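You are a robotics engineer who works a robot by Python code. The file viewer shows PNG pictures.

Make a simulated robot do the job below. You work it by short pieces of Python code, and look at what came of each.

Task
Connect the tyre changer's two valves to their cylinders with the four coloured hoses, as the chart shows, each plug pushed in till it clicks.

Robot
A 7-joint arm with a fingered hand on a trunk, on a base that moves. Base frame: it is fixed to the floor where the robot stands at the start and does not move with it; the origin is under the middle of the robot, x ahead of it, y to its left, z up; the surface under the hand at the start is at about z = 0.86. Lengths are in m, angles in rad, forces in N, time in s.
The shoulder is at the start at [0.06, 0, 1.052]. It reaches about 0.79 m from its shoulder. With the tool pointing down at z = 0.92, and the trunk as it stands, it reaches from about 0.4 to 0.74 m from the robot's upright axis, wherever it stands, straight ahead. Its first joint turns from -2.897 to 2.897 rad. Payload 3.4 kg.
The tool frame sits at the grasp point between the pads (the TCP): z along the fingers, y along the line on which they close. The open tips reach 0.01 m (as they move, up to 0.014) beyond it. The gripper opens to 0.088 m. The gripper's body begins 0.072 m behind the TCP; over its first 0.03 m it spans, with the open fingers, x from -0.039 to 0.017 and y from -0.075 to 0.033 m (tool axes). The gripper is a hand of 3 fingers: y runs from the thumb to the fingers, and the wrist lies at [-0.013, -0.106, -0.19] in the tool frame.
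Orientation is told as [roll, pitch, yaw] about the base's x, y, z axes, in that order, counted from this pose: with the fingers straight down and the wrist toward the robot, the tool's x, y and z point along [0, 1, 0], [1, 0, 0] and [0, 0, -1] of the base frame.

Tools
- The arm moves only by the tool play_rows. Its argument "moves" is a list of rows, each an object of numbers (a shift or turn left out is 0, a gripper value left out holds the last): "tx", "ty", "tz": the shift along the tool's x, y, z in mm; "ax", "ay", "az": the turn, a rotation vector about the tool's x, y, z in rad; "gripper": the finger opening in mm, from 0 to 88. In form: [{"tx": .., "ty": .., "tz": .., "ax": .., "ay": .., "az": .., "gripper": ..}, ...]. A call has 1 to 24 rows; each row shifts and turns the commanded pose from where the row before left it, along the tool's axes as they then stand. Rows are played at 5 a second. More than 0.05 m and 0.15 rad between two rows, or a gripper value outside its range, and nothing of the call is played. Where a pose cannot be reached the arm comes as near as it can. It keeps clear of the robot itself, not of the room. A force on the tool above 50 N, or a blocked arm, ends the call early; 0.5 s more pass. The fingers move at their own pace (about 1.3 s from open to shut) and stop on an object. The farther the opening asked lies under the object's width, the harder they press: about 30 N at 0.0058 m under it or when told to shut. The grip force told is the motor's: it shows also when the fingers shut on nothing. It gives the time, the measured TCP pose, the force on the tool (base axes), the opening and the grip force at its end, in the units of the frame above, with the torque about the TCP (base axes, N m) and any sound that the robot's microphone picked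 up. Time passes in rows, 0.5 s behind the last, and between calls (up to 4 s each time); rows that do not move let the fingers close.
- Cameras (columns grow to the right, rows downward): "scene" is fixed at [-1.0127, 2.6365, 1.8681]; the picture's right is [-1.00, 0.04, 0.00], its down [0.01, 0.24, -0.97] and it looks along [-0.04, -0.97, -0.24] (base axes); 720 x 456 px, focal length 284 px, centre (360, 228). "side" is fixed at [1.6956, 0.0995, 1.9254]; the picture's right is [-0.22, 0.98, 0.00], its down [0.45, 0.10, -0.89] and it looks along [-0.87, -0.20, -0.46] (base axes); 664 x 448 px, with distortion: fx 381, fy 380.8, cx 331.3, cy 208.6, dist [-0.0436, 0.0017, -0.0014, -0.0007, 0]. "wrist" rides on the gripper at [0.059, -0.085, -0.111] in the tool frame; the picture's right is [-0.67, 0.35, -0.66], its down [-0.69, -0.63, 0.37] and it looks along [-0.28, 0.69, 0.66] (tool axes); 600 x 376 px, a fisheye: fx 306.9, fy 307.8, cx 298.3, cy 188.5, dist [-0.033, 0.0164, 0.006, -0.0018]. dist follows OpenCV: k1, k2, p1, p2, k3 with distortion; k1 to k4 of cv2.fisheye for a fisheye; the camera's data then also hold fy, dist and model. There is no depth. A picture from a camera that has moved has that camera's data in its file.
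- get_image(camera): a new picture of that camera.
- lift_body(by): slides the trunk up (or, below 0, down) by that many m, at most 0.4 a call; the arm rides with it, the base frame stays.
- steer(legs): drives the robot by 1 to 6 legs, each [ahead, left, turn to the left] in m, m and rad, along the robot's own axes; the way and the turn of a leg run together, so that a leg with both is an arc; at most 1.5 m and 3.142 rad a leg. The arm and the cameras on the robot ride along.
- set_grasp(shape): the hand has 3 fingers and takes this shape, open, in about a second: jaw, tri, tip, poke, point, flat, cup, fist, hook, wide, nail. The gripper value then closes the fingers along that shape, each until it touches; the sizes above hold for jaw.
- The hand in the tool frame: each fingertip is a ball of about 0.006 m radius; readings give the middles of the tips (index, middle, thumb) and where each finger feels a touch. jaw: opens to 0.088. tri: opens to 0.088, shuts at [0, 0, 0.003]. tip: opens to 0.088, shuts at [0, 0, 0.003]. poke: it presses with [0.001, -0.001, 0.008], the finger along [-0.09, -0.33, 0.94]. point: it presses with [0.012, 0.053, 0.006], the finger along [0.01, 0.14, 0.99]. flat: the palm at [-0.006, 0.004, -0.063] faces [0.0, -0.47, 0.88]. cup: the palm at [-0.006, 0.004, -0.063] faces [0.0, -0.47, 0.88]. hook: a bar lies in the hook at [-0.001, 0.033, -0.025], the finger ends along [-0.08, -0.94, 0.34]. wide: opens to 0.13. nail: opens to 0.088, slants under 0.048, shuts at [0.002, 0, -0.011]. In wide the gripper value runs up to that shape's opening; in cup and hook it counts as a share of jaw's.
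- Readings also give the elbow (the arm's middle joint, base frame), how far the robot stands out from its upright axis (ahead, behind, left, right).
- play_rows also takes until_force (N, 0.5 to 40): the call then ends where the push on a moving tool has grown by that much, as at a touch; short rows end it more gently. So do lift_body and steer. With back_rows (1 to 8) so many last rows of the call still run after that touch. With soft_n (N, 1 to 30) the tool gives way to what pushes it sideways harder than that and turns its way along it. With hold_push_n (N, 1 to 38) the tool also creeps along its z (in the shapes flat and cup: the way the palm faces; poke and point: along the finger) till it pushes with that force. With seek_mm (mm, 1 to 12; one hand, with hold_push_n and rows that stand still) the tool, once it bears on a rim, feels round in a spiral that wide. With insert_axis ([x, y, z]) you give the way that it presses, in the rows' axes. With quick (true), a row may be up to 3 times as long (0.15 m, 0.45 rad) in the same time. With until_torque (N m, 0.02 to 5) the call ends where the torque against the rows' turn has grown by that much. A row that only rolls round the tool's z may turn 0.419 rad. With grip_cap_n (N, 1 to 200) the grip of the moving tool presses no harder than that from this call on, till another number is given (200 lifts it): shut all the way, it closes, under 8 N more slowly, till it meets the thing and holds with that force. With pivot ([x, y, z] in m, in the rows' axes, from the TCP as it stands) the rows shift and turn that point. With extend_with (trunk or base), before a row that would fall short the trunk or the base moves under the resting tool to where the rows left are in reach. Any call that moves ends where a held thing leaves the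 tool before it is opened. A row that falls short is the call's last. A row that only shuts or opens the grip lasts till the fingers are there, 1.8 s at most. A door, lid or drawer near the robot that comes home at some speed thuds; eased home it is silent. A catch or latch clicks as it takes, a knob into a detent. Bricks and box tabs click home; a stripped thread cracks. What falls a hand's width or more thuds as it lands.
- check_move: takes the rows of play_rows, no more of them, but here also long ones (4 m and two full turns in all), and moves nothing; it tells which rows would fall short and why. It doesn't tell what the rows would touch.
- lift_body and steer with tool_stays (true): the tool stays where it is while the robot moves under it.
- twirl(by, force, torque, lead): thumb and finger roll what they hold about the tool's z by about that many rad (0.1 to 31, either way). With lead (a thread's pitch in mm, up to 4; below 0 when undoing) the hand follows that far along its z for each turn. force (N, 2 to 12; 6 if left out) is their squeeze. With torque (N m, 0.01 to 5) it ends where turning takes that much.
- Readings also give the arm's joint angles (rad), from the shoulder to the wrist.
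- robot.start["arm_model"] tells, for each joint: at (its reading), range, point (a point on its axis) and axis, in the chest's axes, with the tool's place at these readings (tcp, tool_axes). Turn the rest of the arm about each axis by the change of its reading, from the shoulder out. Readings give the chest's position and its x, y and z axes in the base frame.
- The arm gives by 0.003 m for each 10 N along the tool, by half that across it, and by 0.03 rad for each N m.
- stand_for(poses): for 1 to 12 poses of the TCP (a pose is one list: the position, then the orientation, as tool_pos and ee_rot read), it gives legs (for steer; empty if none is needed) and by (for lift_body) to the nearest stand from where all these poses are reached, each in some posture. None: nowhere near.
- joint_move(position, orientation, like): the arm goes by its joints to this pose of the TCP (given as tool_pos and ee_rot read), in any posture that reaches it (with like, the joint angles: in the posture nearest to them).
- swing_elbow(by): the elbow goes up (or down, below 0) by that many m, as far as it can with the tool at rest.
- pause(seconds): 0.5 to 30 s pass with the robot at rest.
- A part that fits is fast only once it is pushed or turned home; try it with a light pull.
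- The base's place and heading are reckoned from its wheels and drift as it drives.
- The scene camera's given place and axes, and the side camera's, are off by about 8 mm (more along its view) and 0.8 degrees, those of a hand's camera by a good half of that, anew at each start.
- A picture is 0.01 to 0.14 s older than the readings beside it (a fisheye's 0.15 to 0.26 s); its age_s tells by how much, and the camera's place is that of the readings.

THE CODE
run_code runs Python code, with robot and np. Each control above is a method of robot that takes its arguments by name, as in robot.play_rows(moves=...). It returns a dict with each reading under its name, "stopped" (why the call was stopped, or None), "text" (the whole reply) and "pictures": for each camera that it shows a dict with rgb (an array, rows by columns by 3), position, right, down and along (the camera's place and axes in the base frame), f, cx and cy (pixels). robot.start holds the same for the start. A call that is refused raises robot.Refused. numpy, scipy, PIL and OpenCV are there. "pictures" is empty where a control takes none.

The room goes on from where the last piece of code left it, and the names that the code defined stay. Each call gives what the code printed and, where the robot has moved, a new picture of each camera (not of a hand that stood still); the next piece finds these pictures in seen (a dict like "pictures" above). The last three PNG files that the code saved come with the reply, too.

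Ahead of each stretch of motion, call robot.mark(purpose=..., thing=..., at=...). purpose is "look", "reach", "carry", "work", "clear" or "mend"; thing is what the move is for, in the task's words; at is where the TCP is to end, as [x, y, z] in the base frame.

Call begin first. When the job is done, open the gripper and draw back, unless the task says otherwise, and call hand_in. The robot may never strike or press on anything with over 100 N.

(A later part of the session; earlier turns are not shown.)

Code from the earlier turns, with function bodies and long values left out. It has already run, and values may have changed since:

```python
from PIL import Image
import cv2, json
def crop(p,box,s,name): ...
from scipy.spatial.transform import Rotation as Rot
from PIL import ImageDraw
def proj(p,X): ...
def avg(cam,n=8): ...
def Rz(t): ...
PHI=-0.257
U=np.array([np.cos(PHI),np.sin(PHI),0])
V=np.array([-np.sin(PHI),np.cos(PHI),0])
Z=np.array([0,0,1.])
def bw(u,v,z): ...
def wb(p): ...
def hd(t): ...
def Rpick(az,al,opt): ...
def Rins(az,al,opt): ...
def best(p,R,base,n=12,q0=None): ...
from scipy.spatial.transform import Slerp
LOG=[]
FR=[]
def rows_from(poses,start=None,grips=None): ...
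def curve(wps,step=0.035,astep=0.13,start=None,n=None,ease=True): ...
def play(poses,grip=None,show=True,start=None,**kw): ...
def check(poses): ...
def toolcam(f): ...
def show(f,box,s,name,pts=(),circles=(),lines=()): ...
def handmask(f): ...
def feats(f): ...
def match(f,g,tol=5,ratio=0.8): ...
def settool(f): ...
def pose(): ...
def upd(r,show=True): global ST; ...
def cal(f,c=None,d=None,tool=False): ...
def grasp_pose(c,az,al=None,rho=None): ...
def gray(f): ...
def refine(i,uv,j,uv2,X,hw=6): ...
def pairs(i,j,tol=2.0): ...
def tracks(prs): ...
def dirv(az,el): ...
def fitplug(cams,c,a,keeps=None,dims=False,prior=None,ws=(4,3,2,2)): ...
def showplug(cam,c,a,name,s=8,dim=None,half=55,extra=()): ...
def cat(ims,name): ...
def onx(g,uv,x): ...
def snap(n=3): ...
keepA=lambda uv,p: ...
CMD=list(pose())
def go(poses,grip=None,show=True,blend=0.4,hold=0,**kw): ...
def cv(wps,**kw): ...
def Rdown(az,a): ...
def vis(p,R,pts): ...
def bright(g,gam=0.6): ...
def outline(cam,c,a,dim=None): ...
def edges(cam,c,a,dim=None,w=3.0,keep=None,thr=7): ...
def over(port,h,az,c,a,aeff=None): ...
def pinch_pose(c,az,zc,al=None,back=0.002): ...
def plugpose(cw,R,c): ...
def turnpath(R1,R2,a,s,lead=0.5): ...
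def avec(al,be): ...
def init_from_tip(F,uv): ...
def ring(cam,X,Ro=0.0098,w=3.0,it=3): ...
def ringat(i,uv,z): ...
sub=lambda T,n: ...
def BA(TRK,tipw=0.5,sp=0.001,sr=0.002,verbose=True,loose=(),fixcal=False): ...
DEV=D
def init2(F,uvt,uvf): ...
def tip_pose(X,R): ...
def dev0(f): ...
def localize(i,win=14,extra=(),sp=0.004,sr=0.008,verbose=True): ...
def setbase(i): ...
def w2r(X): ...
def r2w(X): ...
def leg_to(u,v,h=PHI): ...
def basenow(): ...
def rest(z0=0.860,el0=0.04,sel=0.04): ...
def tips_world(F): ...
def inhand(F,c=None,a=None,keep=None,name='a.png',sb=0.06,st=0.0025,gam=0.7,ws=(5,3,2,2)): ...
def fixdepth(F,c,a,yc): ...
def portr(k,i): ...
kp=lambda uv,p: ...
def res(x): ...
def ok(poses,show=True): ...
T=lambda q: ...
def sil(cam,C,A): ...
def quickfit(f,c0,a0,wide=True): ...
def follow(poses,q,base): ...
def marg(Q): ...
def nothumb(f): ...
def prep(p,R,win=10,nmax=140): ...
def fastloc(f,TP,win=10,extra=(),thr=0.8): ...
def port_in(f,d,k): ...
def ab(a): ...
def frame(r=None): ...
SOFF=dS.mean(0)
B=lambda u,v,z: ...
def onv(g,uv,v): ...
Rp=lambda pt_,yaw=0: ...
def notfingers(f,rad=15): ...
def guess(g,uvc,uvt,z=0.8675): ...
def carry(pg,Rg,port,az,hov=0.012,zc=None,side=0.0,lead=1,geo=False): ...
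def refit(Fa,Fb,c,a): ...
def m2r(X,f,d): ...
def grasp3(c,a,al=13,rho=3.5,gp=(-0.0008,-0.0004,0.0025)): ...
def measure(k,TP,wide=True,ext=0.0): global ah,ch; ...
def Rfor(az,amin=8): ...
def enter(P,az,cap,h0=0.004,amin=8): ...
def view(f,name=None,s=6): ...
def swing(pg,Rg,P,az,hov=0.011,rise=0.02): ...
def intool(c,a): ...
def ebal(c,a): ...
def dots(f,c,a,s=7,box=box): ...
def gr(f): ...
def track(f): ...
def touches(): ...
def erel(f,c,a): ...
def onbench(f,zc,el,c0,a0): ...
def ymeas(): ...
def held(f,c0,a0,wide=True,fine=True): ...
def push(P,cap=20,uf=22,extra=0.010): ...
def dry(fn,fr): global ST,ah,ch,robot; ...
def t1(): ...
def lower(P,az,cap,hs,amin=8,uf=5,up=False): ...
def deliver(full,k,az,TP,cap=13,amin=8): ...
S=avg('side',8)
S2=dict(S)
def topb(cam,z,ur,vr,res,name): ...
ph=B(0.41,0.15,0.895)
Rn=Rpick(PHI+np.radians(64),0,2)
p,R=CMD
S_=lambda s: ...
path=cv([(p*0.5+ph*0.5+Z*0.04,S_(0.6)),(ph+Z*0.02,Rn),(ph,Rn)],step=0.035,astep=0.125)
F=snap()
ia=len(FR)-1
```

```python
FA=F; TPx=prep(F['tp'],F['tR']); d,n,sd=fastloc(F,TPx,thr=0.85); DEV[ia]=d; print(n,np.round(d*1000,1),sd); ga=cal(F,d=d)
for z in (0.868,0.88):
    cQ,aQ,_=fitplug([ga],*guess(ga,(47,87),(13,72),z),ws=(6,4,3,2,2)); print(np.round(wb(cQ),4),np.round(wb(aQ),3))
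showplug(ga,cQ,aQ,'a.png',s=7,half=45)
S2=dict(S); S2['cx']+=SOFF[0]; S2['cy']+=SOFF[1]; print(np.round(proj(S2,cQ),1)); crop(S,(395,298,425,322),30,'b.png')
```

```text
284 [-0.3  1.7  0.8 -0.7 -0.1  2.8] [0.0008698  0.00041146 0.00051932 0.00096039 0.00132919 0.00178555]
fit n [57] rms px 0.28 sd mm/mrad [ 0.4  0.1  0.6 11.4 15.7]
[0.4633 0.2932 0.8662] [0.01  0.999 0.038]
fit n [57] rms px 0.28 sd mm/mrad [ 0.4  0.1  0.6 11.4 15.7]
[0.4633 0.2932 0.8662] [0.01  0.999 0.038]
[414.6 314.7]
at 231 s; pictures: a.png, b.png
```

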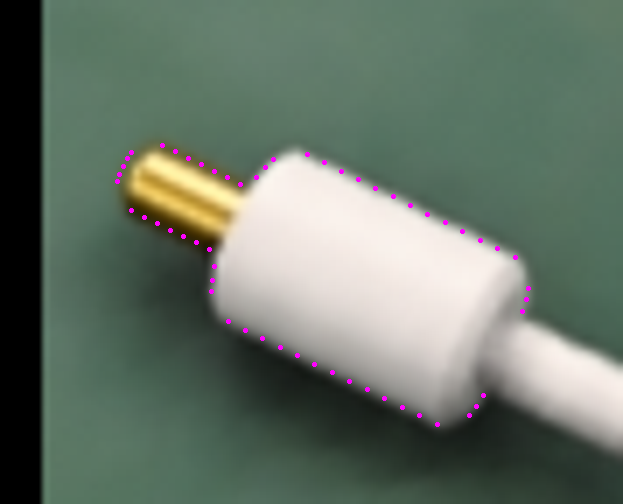

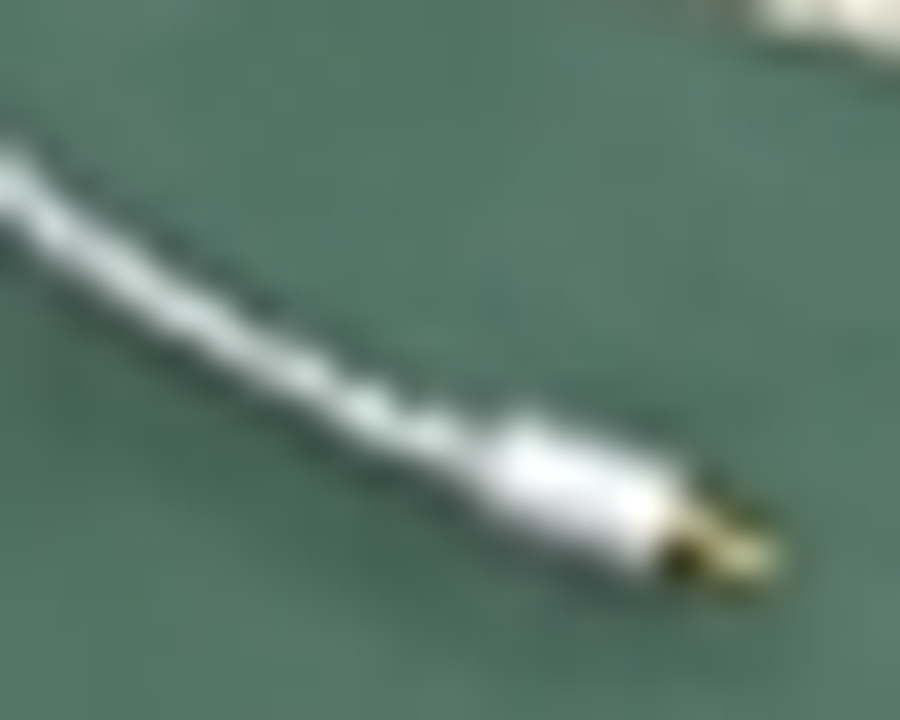

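```python
g0=cal(F,d=dev0(F))
def pr(u,v): return w2r(bw(u,v,0.8635))
X=pr(0.4065,0.1625); Rn=Rpick(PHI+np.radians(56),0,2); pn=X-Rn@np.array([0.0025,0,0]); pn[2]=0.856
robot.mark(purpose='mend',thing='white hose',at=[float(x) for x in pn])
r=go(cv([(pn+Z*0.02,Rn),(pn+Z*0.008,Rn)],step=0.015)+[(pn+Z*h,Rn) for h in (0.004,0.001,-0.002,-0.005)],grip=19,until_force=2.5)
Fo=frame()
r=upd(robot.play_rows(moves=[{'gripper':19},{'gripper':0},{'gripper':0}],hold_push_n=3,grip_cap_n=6)); CMD[:]=list(pose())
Fc=snap(1); cat([crop(bright(f,0.8),(200,170,380,340),4,'a.png') for f in (Fo,Fc)],'a.png')
```

```text
time_s: 234.3
contact_force: [0.7, -0.3, 2.8]
moment: [0.02, 0.0, 0.0]
finger_gap: 0.0194
grasp_force: 0.0
fingertips: [[0.002, 0.0167, -0.0116], [-0.0069, -0.0028, -0.0397], [0.0017, -0.0159, -0.0123]]
touch: [[0.0053, 0.0127, -0.0043], -, -]
joint angles: [1.306, -0.976, 1.883, 2.105, 0.545, 0.552, 0.972]
elbow: [0.0853, 0.1812, 1.1924]
stopped in row 8: the force on the tool changed by as much as was asked; the commanded pose now lies on the row's line, as far along as the tool got
at [0.434  0.0527 0.8567] off mm [0.4 1.4 5.7] rot [ 0.005 -0.002  0.005]
time_s: 236.8
tool_pos: [0.434, 0.0538, 0.856]
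ee_rot: [0.006, 0.002, -0.848]
contact_force: [1.1, -0.2, 3.6]
mean force: [0.51, -0.09, 2.51]
moment: [-0.03, 0.01, 0.0]
finger_gap: 0.0005
grasp_force: 5.4
fingertips: [[0.0031, 0.0051, -0.0103], [-0.0071, -0.0034, -0.0474], [0.0022, -0.0094, -0.0118]]
touch: [[0.0068, 0.0019, -0.0033], -, [-0.0007, -0.0051, -0.0039]]
joint angles: [1.304, -0.974, 1.881, 2.107, 0.545, 0.552, 0.972]
elbow: [0.0829, 0.1773, 1.1899]
robot x, y, heading: [-0.0069, -0.0253, -0.26]
chest position: [-0.0069, -0.0263, 1.0529]
at 237 s; pictures: scene, wrist, side, a.png
```

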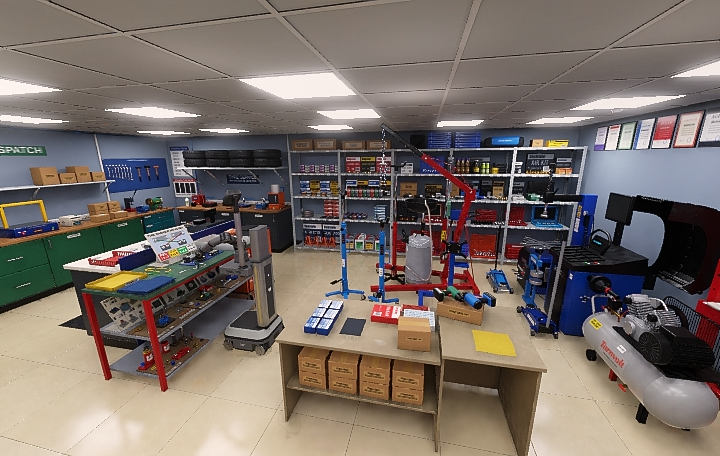

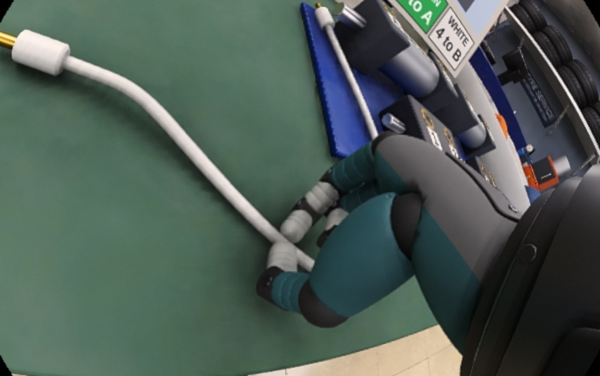

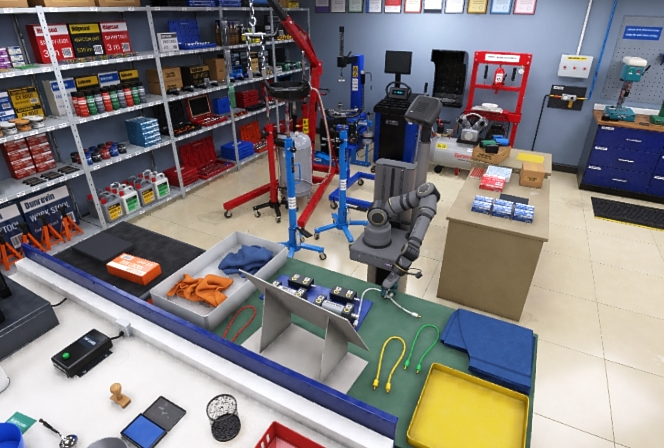

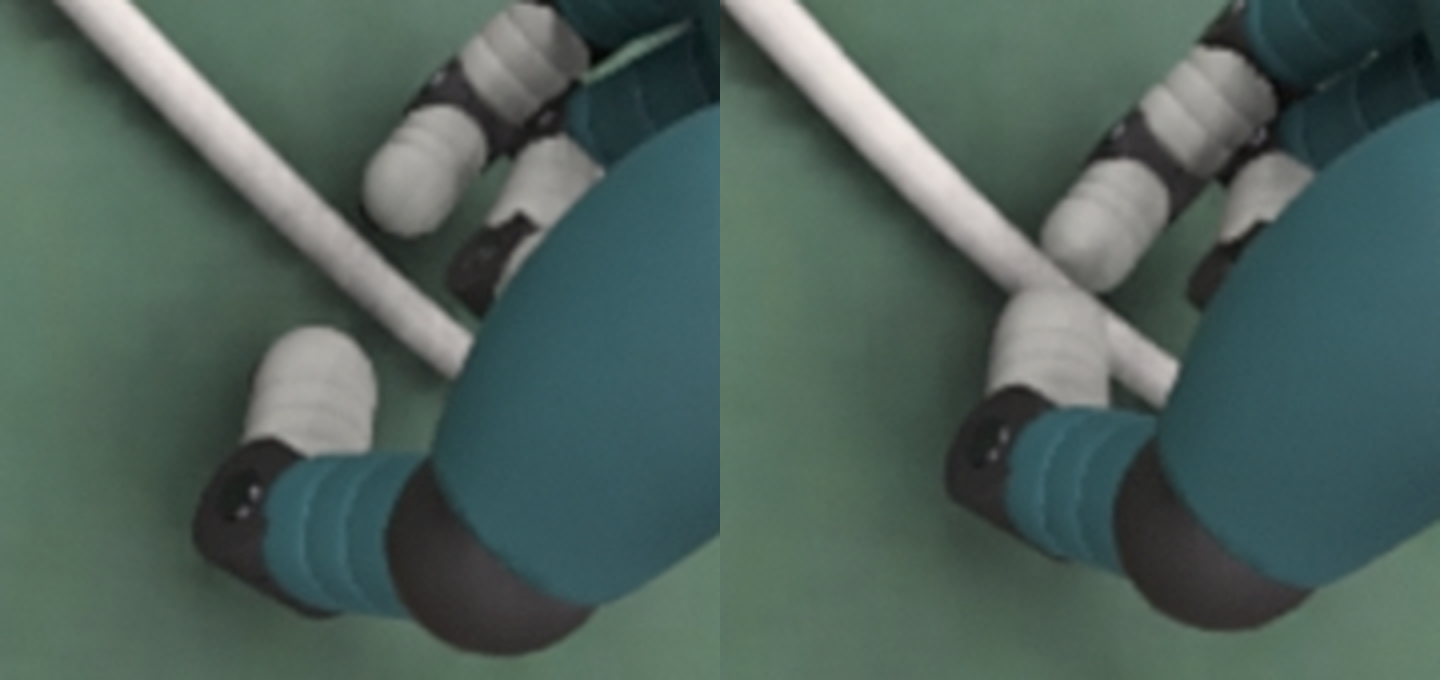

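```python
p,R=CMD; p=p.copy(); Rn2=Rpick(PHI+np.radians(78),0,2); S_=lambda s: Slerp([0,1],Rot.from_matrix([R,Rn2]))(s).as_matrix()
lift=[(p+Z*0.004,R),(p+Z*0.010,R),(p+Z*0.018,R),(p+Z*0.028,R)]
path=lift+curve([(p+Z*0.07,S_(0.1)),(B(0.47,0.125,0.95),S_(0.6)),(B(0.505,0.095,0.93),Rn2)],start=lift[-1],step=0.02,astep=0.1)
print(len(path),ok(path))
r=go(path,hold=1)
F=snap(1); S=avg('side',3); crop(S,(300,250,460,350),7,'b.png'); crop(bright(F,0.8),(0,0,600,376),2,'a.png')
```

```text
14 True
time_s: 240.2
contact_force: [-0.7, -0.9, -0.1]
moment: [0.0, -0.02, 0.0]
finger_gap: 0.0001
grasp_force: 5.8
fingertips: [[0.0031, 0.0051, -0.0103], [-0.007, -0.0013, -0.0493], [0.0018, -0.009, -0.011]]
joint angles: [1.796, -0.562, 2.007, 1.991, 0.396, 0.358, 0.298]
elbow: [0.1497, 0.076, 1.2649]
at [ 0.5136 -0.0389  0.9282] off mm [ 0.3 -1.2 -1.8] rot [-0.006  0.006 -0.007]
at 240 s; pictures: scene, wrist, side, b.png, a.png
```

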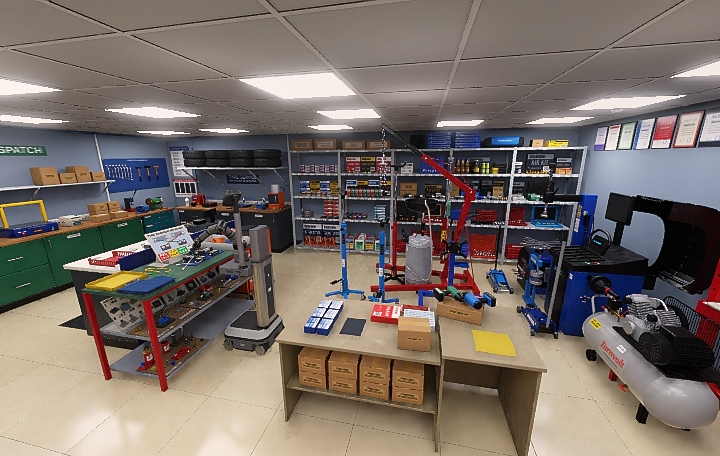

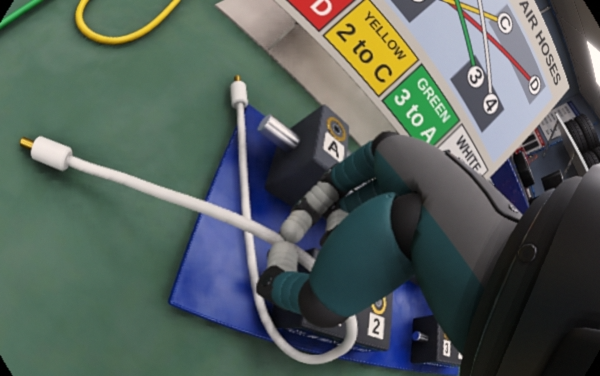

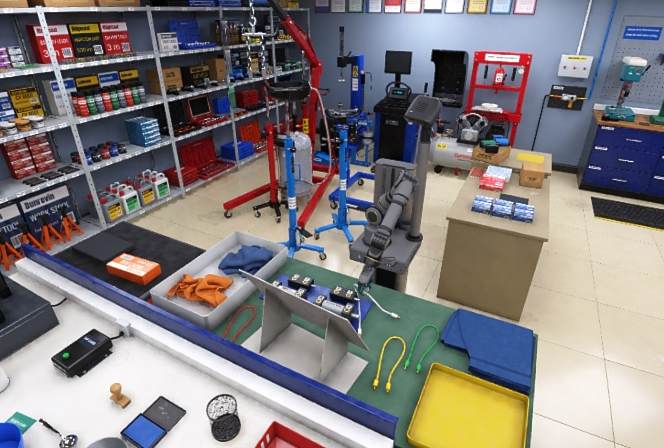

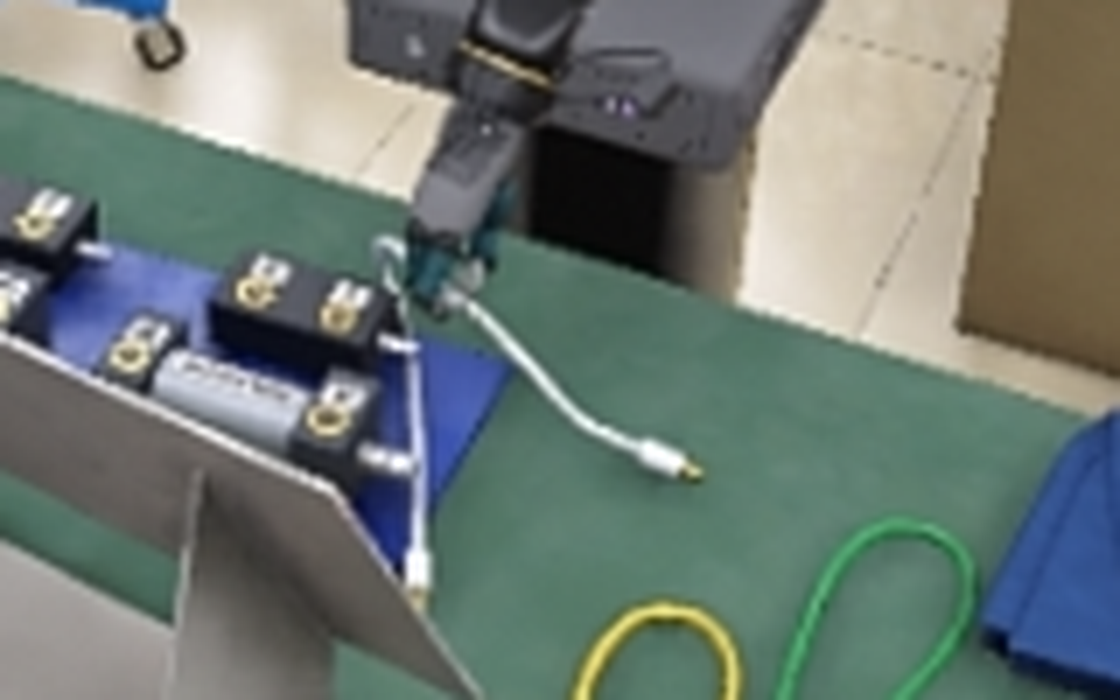

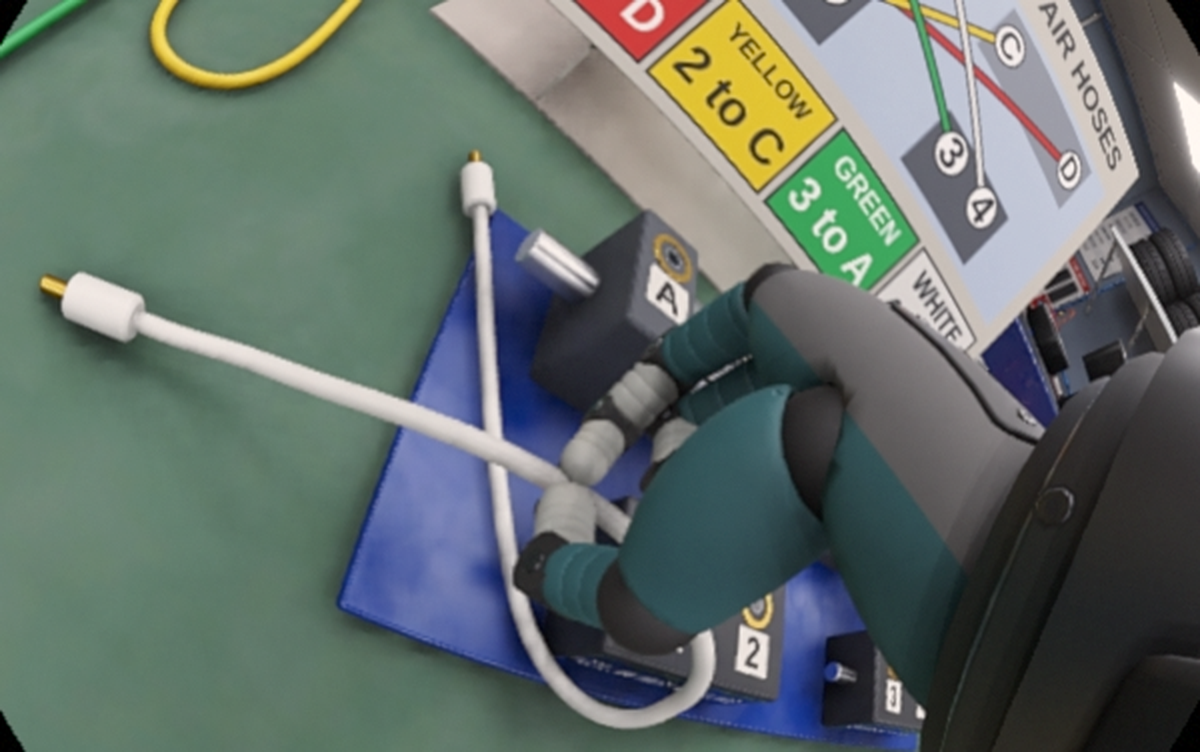

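```python
p,R=CMD; Rn3=Rpick(PHI+np.radians(80),0,2); pl=B(0.508,0.008,0.9055)
path=cv([(B(0.512,0.05,0.94),Rn3),(B(0.508,0.012,0.922),Rn3),(pl,Rn3)],step=0.018); print(len(path),ok(path))
r=go(path,hold=1,show=False)
F=snap(1); S=avg('side',3); crop(S,(300,250,460,350),7,'b.png'); crop(bright(F,0.8),(0,0,600,376),2,'a.png')
```

```text
7 True
at [ 0.4936 -0.123   0.9068] off mm [-0.1 -0.5  1.3] rot [-0.002  0.001 -0.002]
at 242 s; pictures: scene, wrist, side, b.png, a.png
```

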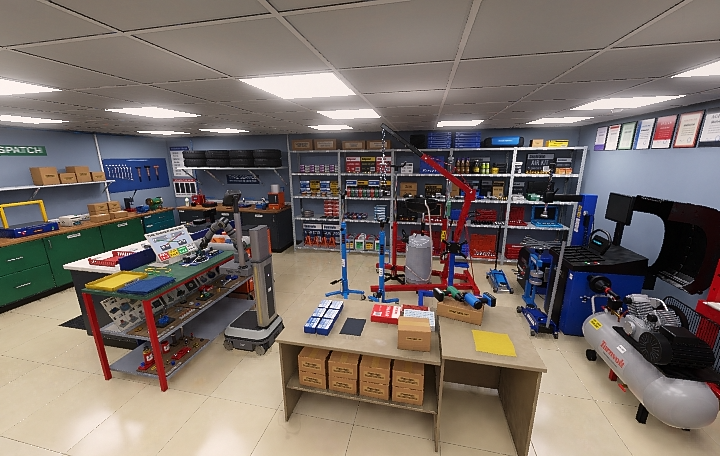

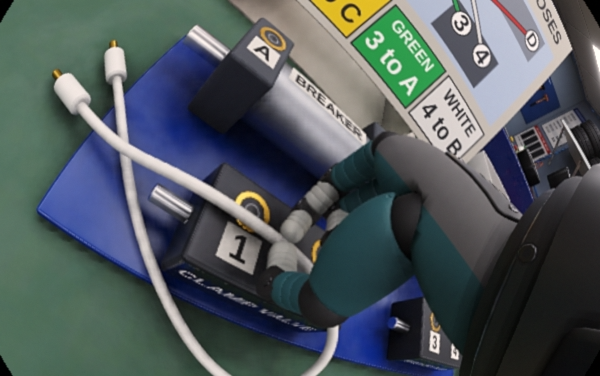

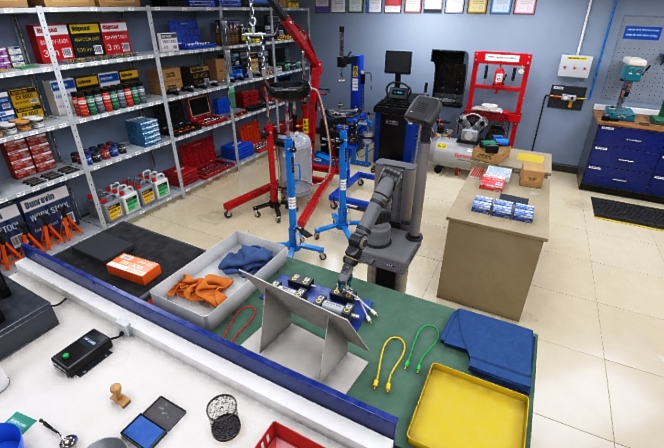

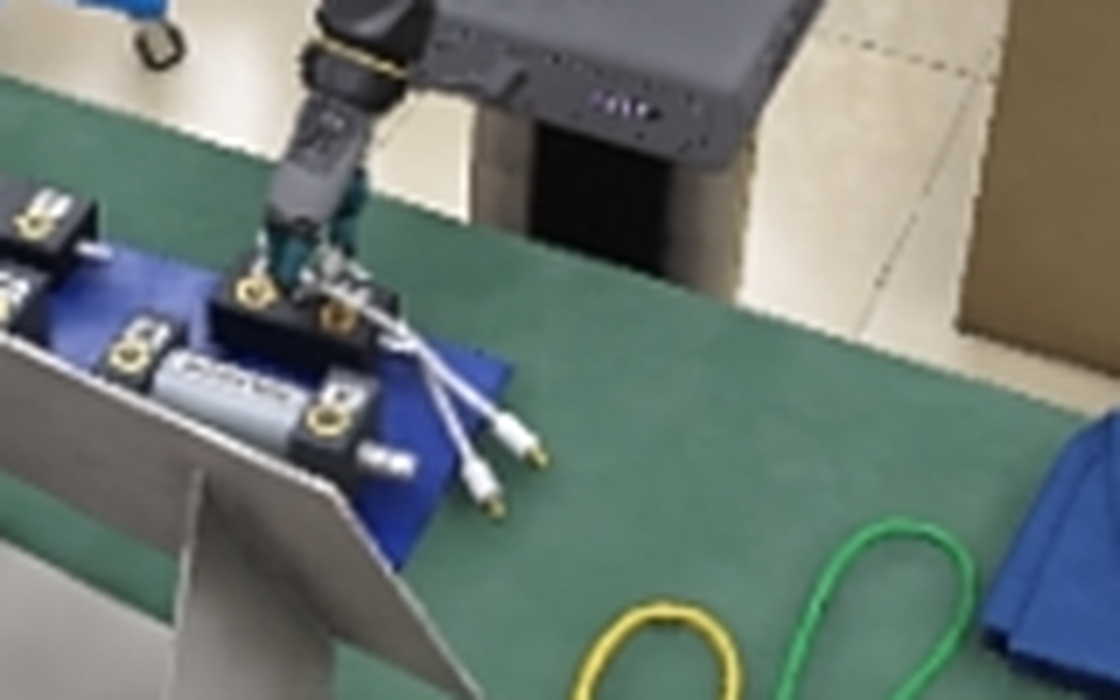

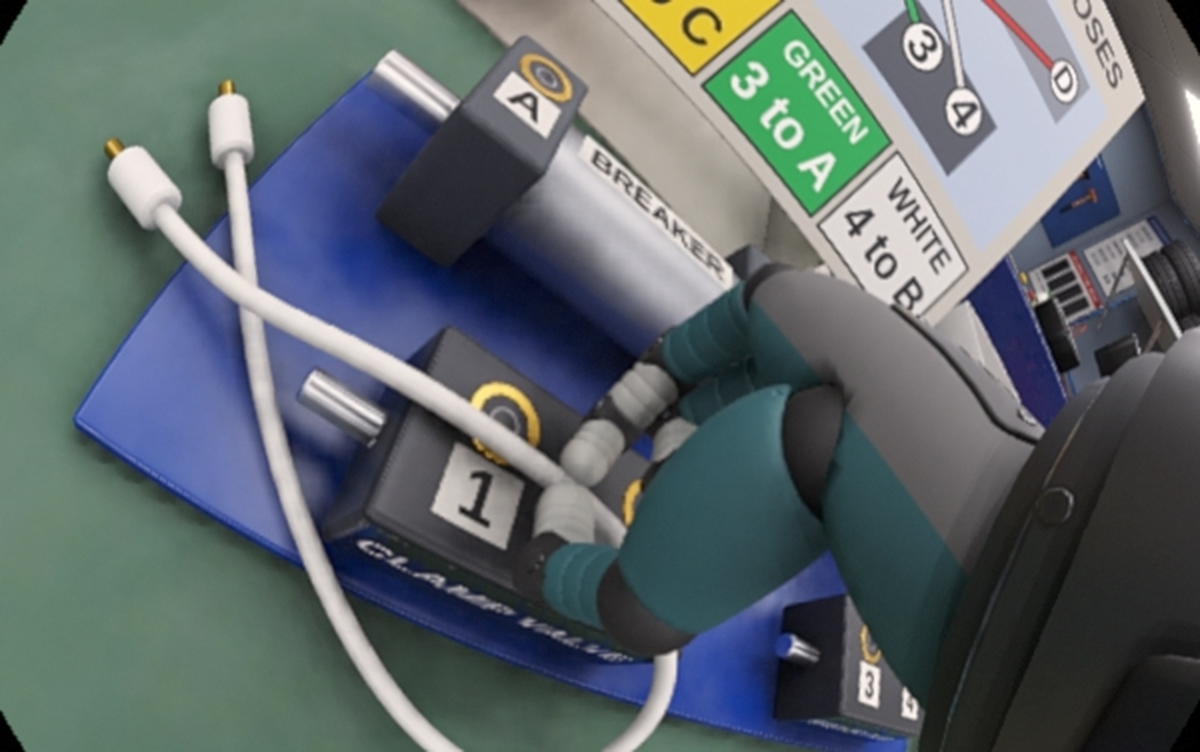

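```python
p,R=CMD; pv=B(0.505,0.10,0.955)
path=[(p,R),(p,R),(p+Z*0.003,R)]+curve([(p+Z*0.03+V*0.01,R),(pv,R)],start=(p+Z*0.003,R),step=0.025)
robot.mark(purpose='reach',thing='white hose just behind its plug',at=[float(x) for x in B(0.5,0.115,0.875)])
r=go(path,grip=24,show=False,grip_cap_n=200)
r=upd(robot.set_grasp(shape='hook'))
F=snap(); S=avg('side',6); crop(S,(330,260,410,340),12,'b.png'); crop(bright(F,0.8),(0,0,600,376),2,'a.png')
```

```text
at [ 0.5138 -0.0323  0.9533] off mm [-0.8  0.5 -1.7] rot [-0.     0.001 -0.001]
time_s: 247.0
tool_pos: [0.5151, -0.0321, 0.9531]
ee_rot: [-0.001, 0.001, -0.433]
contact_force: [-0.4, 0.1, -1.1]
moment: [-0.01, -0.03, 0.0]
finger_gap: 0.0401
grasp_force: 0.0
fingertips: [[0.0071, 0.0289, -0.0128], [-0.0092, 0.0333, -0.0075], [0.0403, 0.0409, -0.0348]]
joint angles: [1.73, -0.513, 1.934, 1.972, 0.377, 0.412, 0.265]
elbow: [0.1381, 0.0686, 1.2746]
robot x, y, heading: [-0.0069, -0.0253, -0.26]
chest position: [-0.0066, -0.0266, 1.0529]
at 247 s; pictures: scene, wrist, side, b.png, a.png
```

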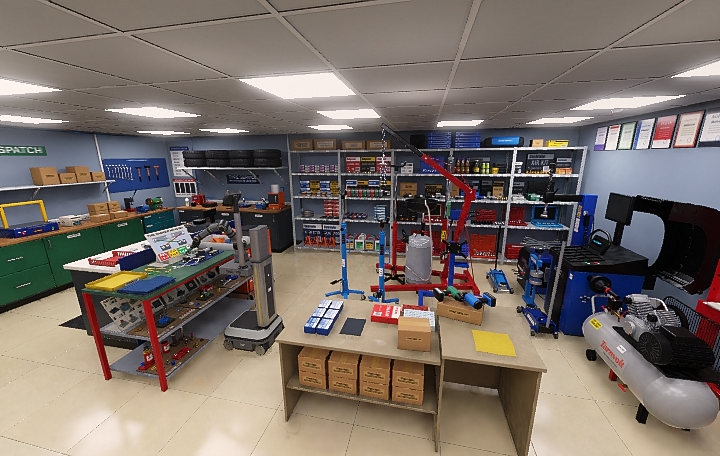

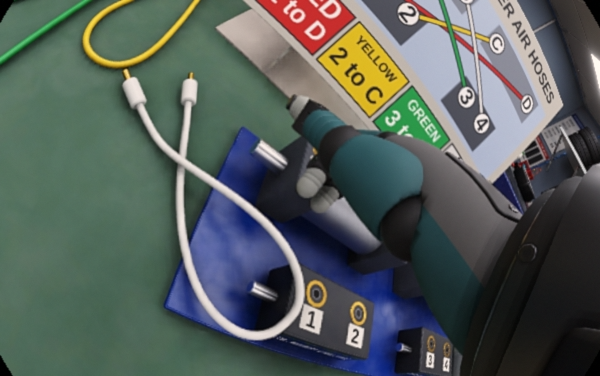

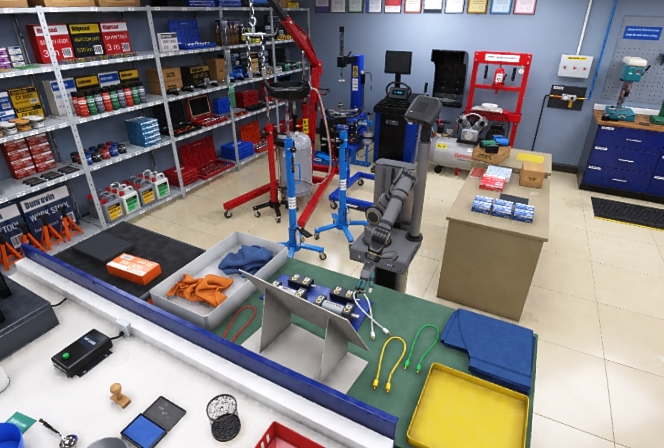

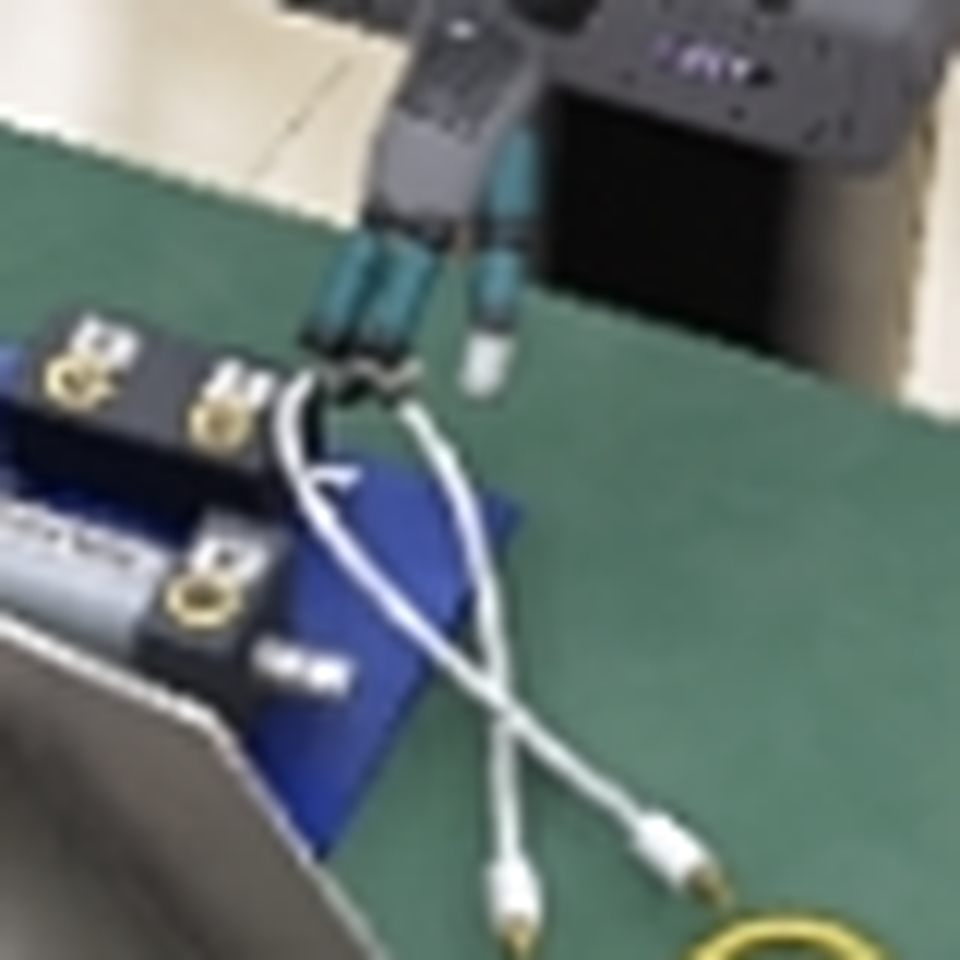

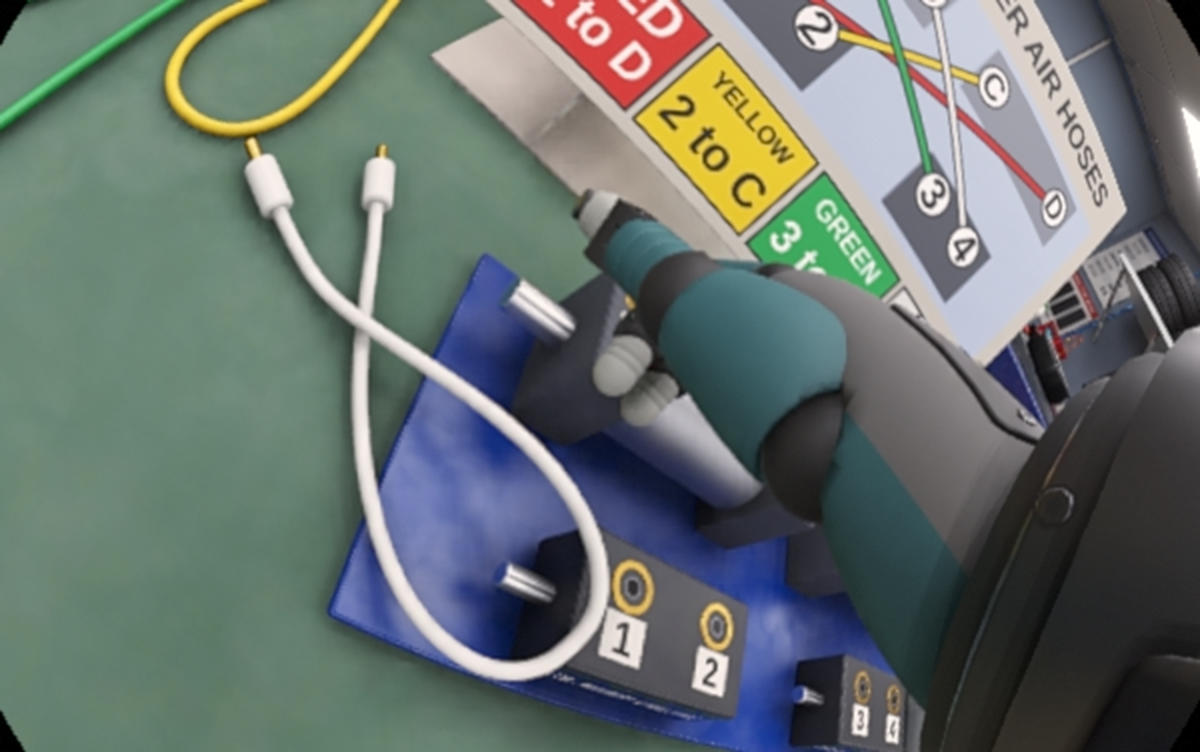

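```python
FA=F; ia=len(FR)-1; TPx=prep(F['tp'],F['tR']); d,n,sd=fastloc(F,TPx,thr=0.85); DEV[ia]=d; print(n,np.round(d*1000,1),np.round(sd*1000,1)); ga=cal(F,d=d)
cK,aK,_=fitplug([ga],*guess(ga,(134,93),(125,69)),prior=rest(el0=-0.03,sel=0.05),ws=(5,3,2,2)); print(np.round(wb(cK),4),np.round(wb(aK),3))
cA,aA,_=fitplug([ga],*guess(ga,(189,91),(191,72)),prior=rest(el0=0,sel=0.05),ws=(5,3,2,2)); print(np.round(wb(cA),4),np.round(wb(aA),3))
cat([showplug(ga,cK,aK,None,s=6,half=40),showplug(ga,cA,aA,None,s=6,half=40)],'a.png')
topb(bright(ga,0.8),0.867,(0.44,0.68),(0.02,0.3),0.0003,'b.png')
```

```text
398 [-1.3  2.   1.6 -1.3  0.9  1.3] [0.4 0.3 0.4 0.8 1.3 1.4]
fit n [55] rms px 0.3 sd mm/mrad [ 0.4  0.1  0.4 10.8 14.3]
[0.5968 0.2244 0.8674] [ 0.528  0.849 -0.033]
fit n [53] rms px 0.21 sd mm/mrad [ 0.4  0.1  0.4  8.1 12.5]
[0.6372 0.1874 0.867 ] [ 0.885  0.465 -0.003]
at 247 s; pictures: a.png, b.png
```

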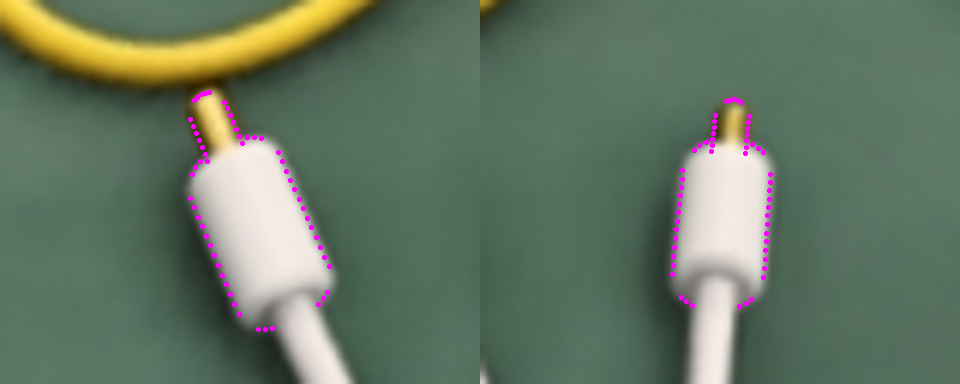

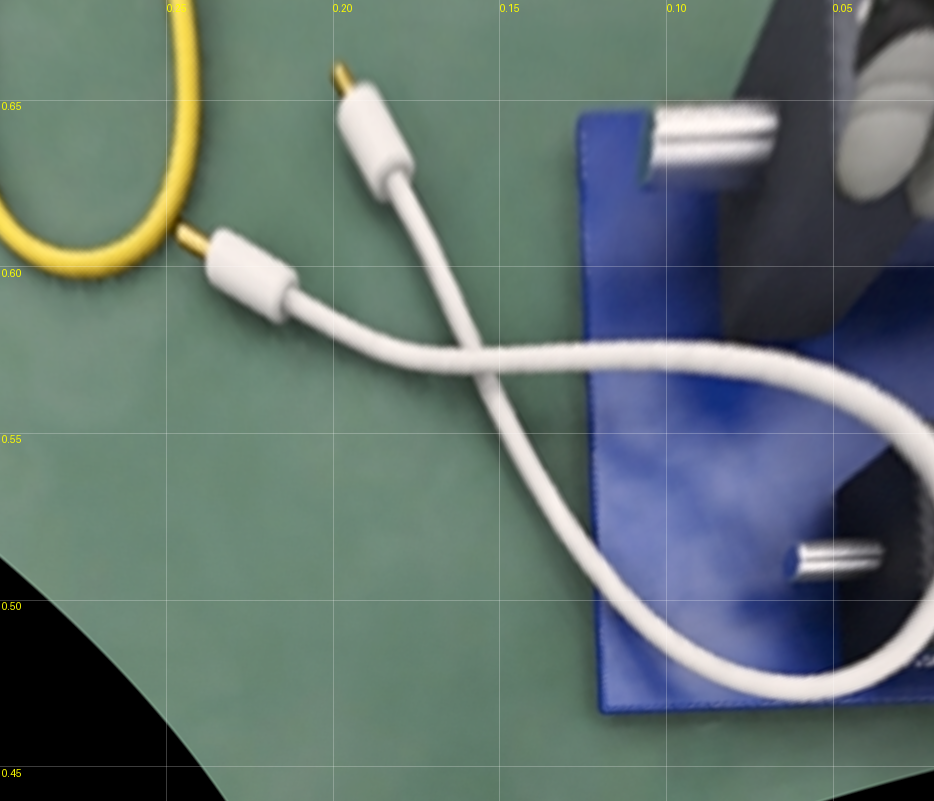

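```python
def nailpose(c,a,back=0.0215,zh=-0.0078):
    az=np.arctan2(a[1],a[0]); R=Rpick(az,np.arcsin(a[2]),2); return c-a*back-R@np.array([0.0022,0.0002,zh]),R
cR=m2r(cK,F,d); aR=Rz(-d[5])@aK; pg,Rg=nailpose(cR,aR); print(pg)
robot.mark(purpose='reach',thing='white hose just behind its plug',at=[float(x) for x in pg])
r=upd(robot.set_grasp(shape='nail'),False); CMD[:]=list(pose()); p,R=CMD
path=cv([(pg+Z*0.06-V*0.015,Rg),(pg+Z*0.02,Rg)],step=0.032,astep=0.12); print(len(path),ok(path+[(pg,Rg)]))
r=go(path,grip=19,hold=2,show=False)
F=snap(); ib=len(FR)-1; TPx=prep(F['tp'],F['tR']); d,n,sd=fastloc(F,TPx,thr=0.85); DEV[ib]=d; print(n,np.round(d*1000,1)); gb=cal(F,d=d)
c1,a1,_=fitplug([gb],cK,aK,prior=rest(el0=-0.03,sel=0.04),ws=(8,5,3,2)); c0,a0,_=fitplug([gb],c1,a1,ws=(2,2))
cK2,aK2,_=fitplug([ga,gb],c1,a1,ws=(4,3,2,2)); print(np.round(wb(c1),4),np.round(wb(c0),4),np.round(wb(cK2),4),np.round(wb(aK2),3),np.round(wb(a0),3))
showplug(gb,cK2,aK2,'a.png',s=6,half=70)
```

```text
[0.61823558 0.04705802 0.85901645]
7 True
at [0.6187 0.0453 0.8796] off mm [ 0.5 -1.8  0.6] rot [-0.003  0.     0.   ]
506 [-2.1  1.2  2.4 -1.6  2.5  2.9]
fit n [57] rms px 0.27 sd mm/mrad [ 0.1  0.2  0.3 14.8 23.8]
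fit n [57] rms px 0.27 sd mm/mrad [ 0.1  0.3  0.4 18.1 29.8]
fit n [55, 57] rms px 0.35 sd mm/mrad [ 0.1  0.1  0.2  8.3 12.8]
[0.5962 0.223  0.8669] [0.5962 0.223  0.8669] [0.5955 0.2241 0.8688] [ 0.543  0.838 -0.046] [0.486 0.872 0.067]
at 250 s; pictures: scene, wrist, side, a.png
```

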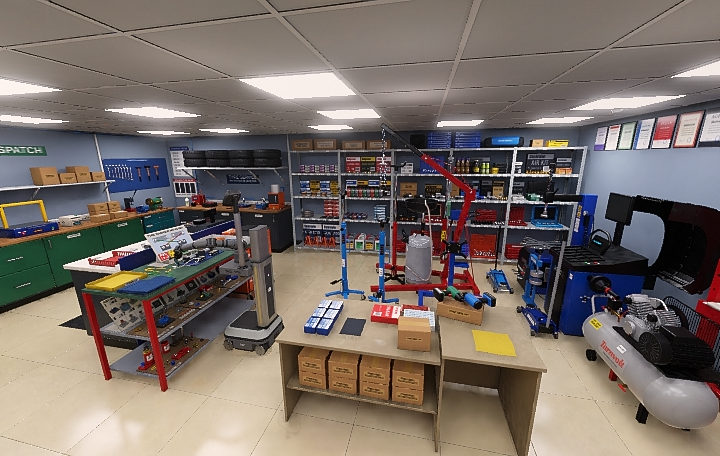

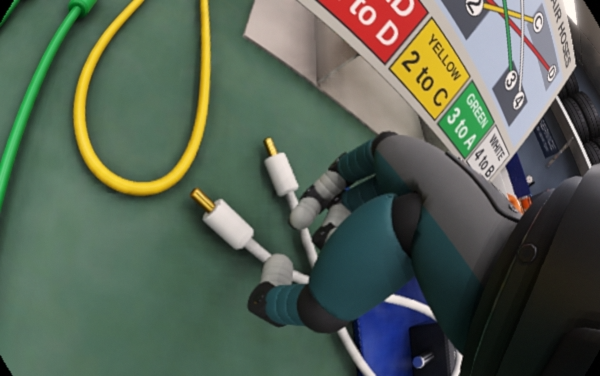

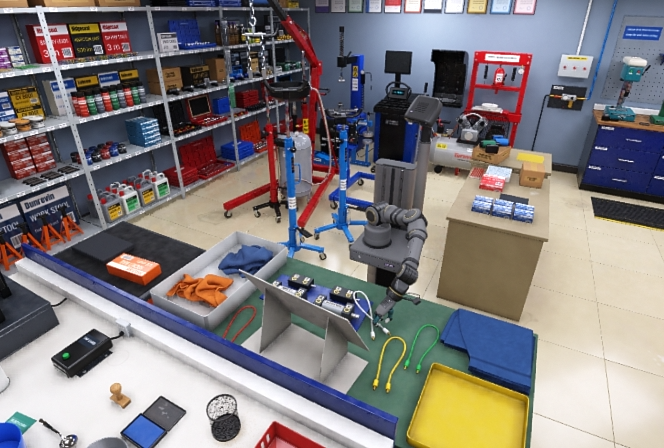

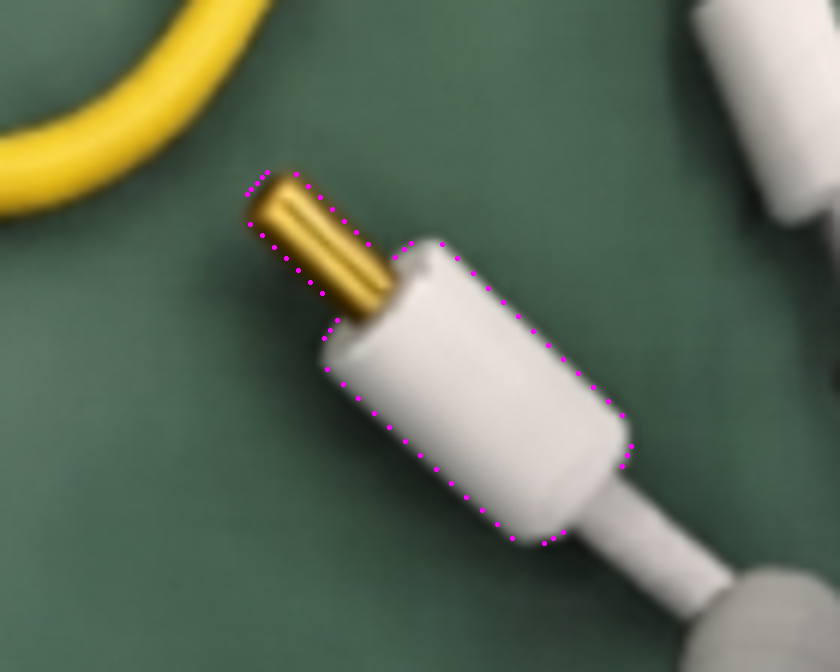

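```python
cR=m2r(cK2,F,d); aR=Rz(-d[5])@aK2; pg,Rg=nailpose(cR,aR,zh=-0.0076); p,R=pose(); off=CMD[0]-p; print(pg,off)
r=go(cv([(pg+off*0.5+Z*0.007,Rg),(pg+off*0.5,Rg)],n=4),hold=1,until_force=2.5,blend=0.8)
Fo=frame()
if not r['stopped']:
    r=upd(robot.play_rows(moves=[{'gripper':0},{'gripper':0}],grip_cap_n=8))
Fc=snap(); cat([crop(bright(f,0.8),(200,170,380,340),4,'a.png') for f in (Fo,Fc)],'a.png')
```

```text
[0.61717377 0.04812758 0.86004705] [-0.00030364  0.00106495 -0.0003518 ]
time_s: 251.9
contact_force: [-0.1, -0.8, -0.1]
moment: [0.0, 0.0, 0.01]
finger_gap: 0.0192
grasp_force: 0.1
fingertips: [[0.0029, 0.0155, -0.0106], [-0.0081, -0.0031, -0.0389], [0.002, -0.0162, -0.0116]]
joint angles: [2.014, -1.26, 2.046, 1.134, 0.508, 0.89, 0.967]
elbow: [0.2377, 0.1301, 1.1201]
at [0.618  0.0488 0.8596] off mm [ 0.9  0.1 -0.2] rot [ 0.005 -0.002  0.002]
time_s: 253.8
tool_pos: [0.6188, 0.0483, 0.8592]
ee_rot: [-0.043, 0.004, -0.833]
contact_force: [0.3, -0.3, 0.8]
mean force: [0.05, 0.05, 0.28]
moment: [-0.02, 0.01, -0.02]
finger_gap: 0.0
grasp_force: 4.6
fingertips: [[0.0055, 0.005, -0.0093], [-0.0076, -0.0036, -0.0441], [0.0034, -0.0101, -0.0108]]
joint angles: [2.014, -1.26, 2.047, 1.134, 0.508, 0.888, 0.965]
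elbow: [0.2377, 0.1301, 1.1201]
robot x, y, heading: [-0.0069, -0.0253, -0.26]
chest position: [-0.0063, -0.0263, 1.0526]
at 254 s; pictures: scene, wrist, side, a.png
```

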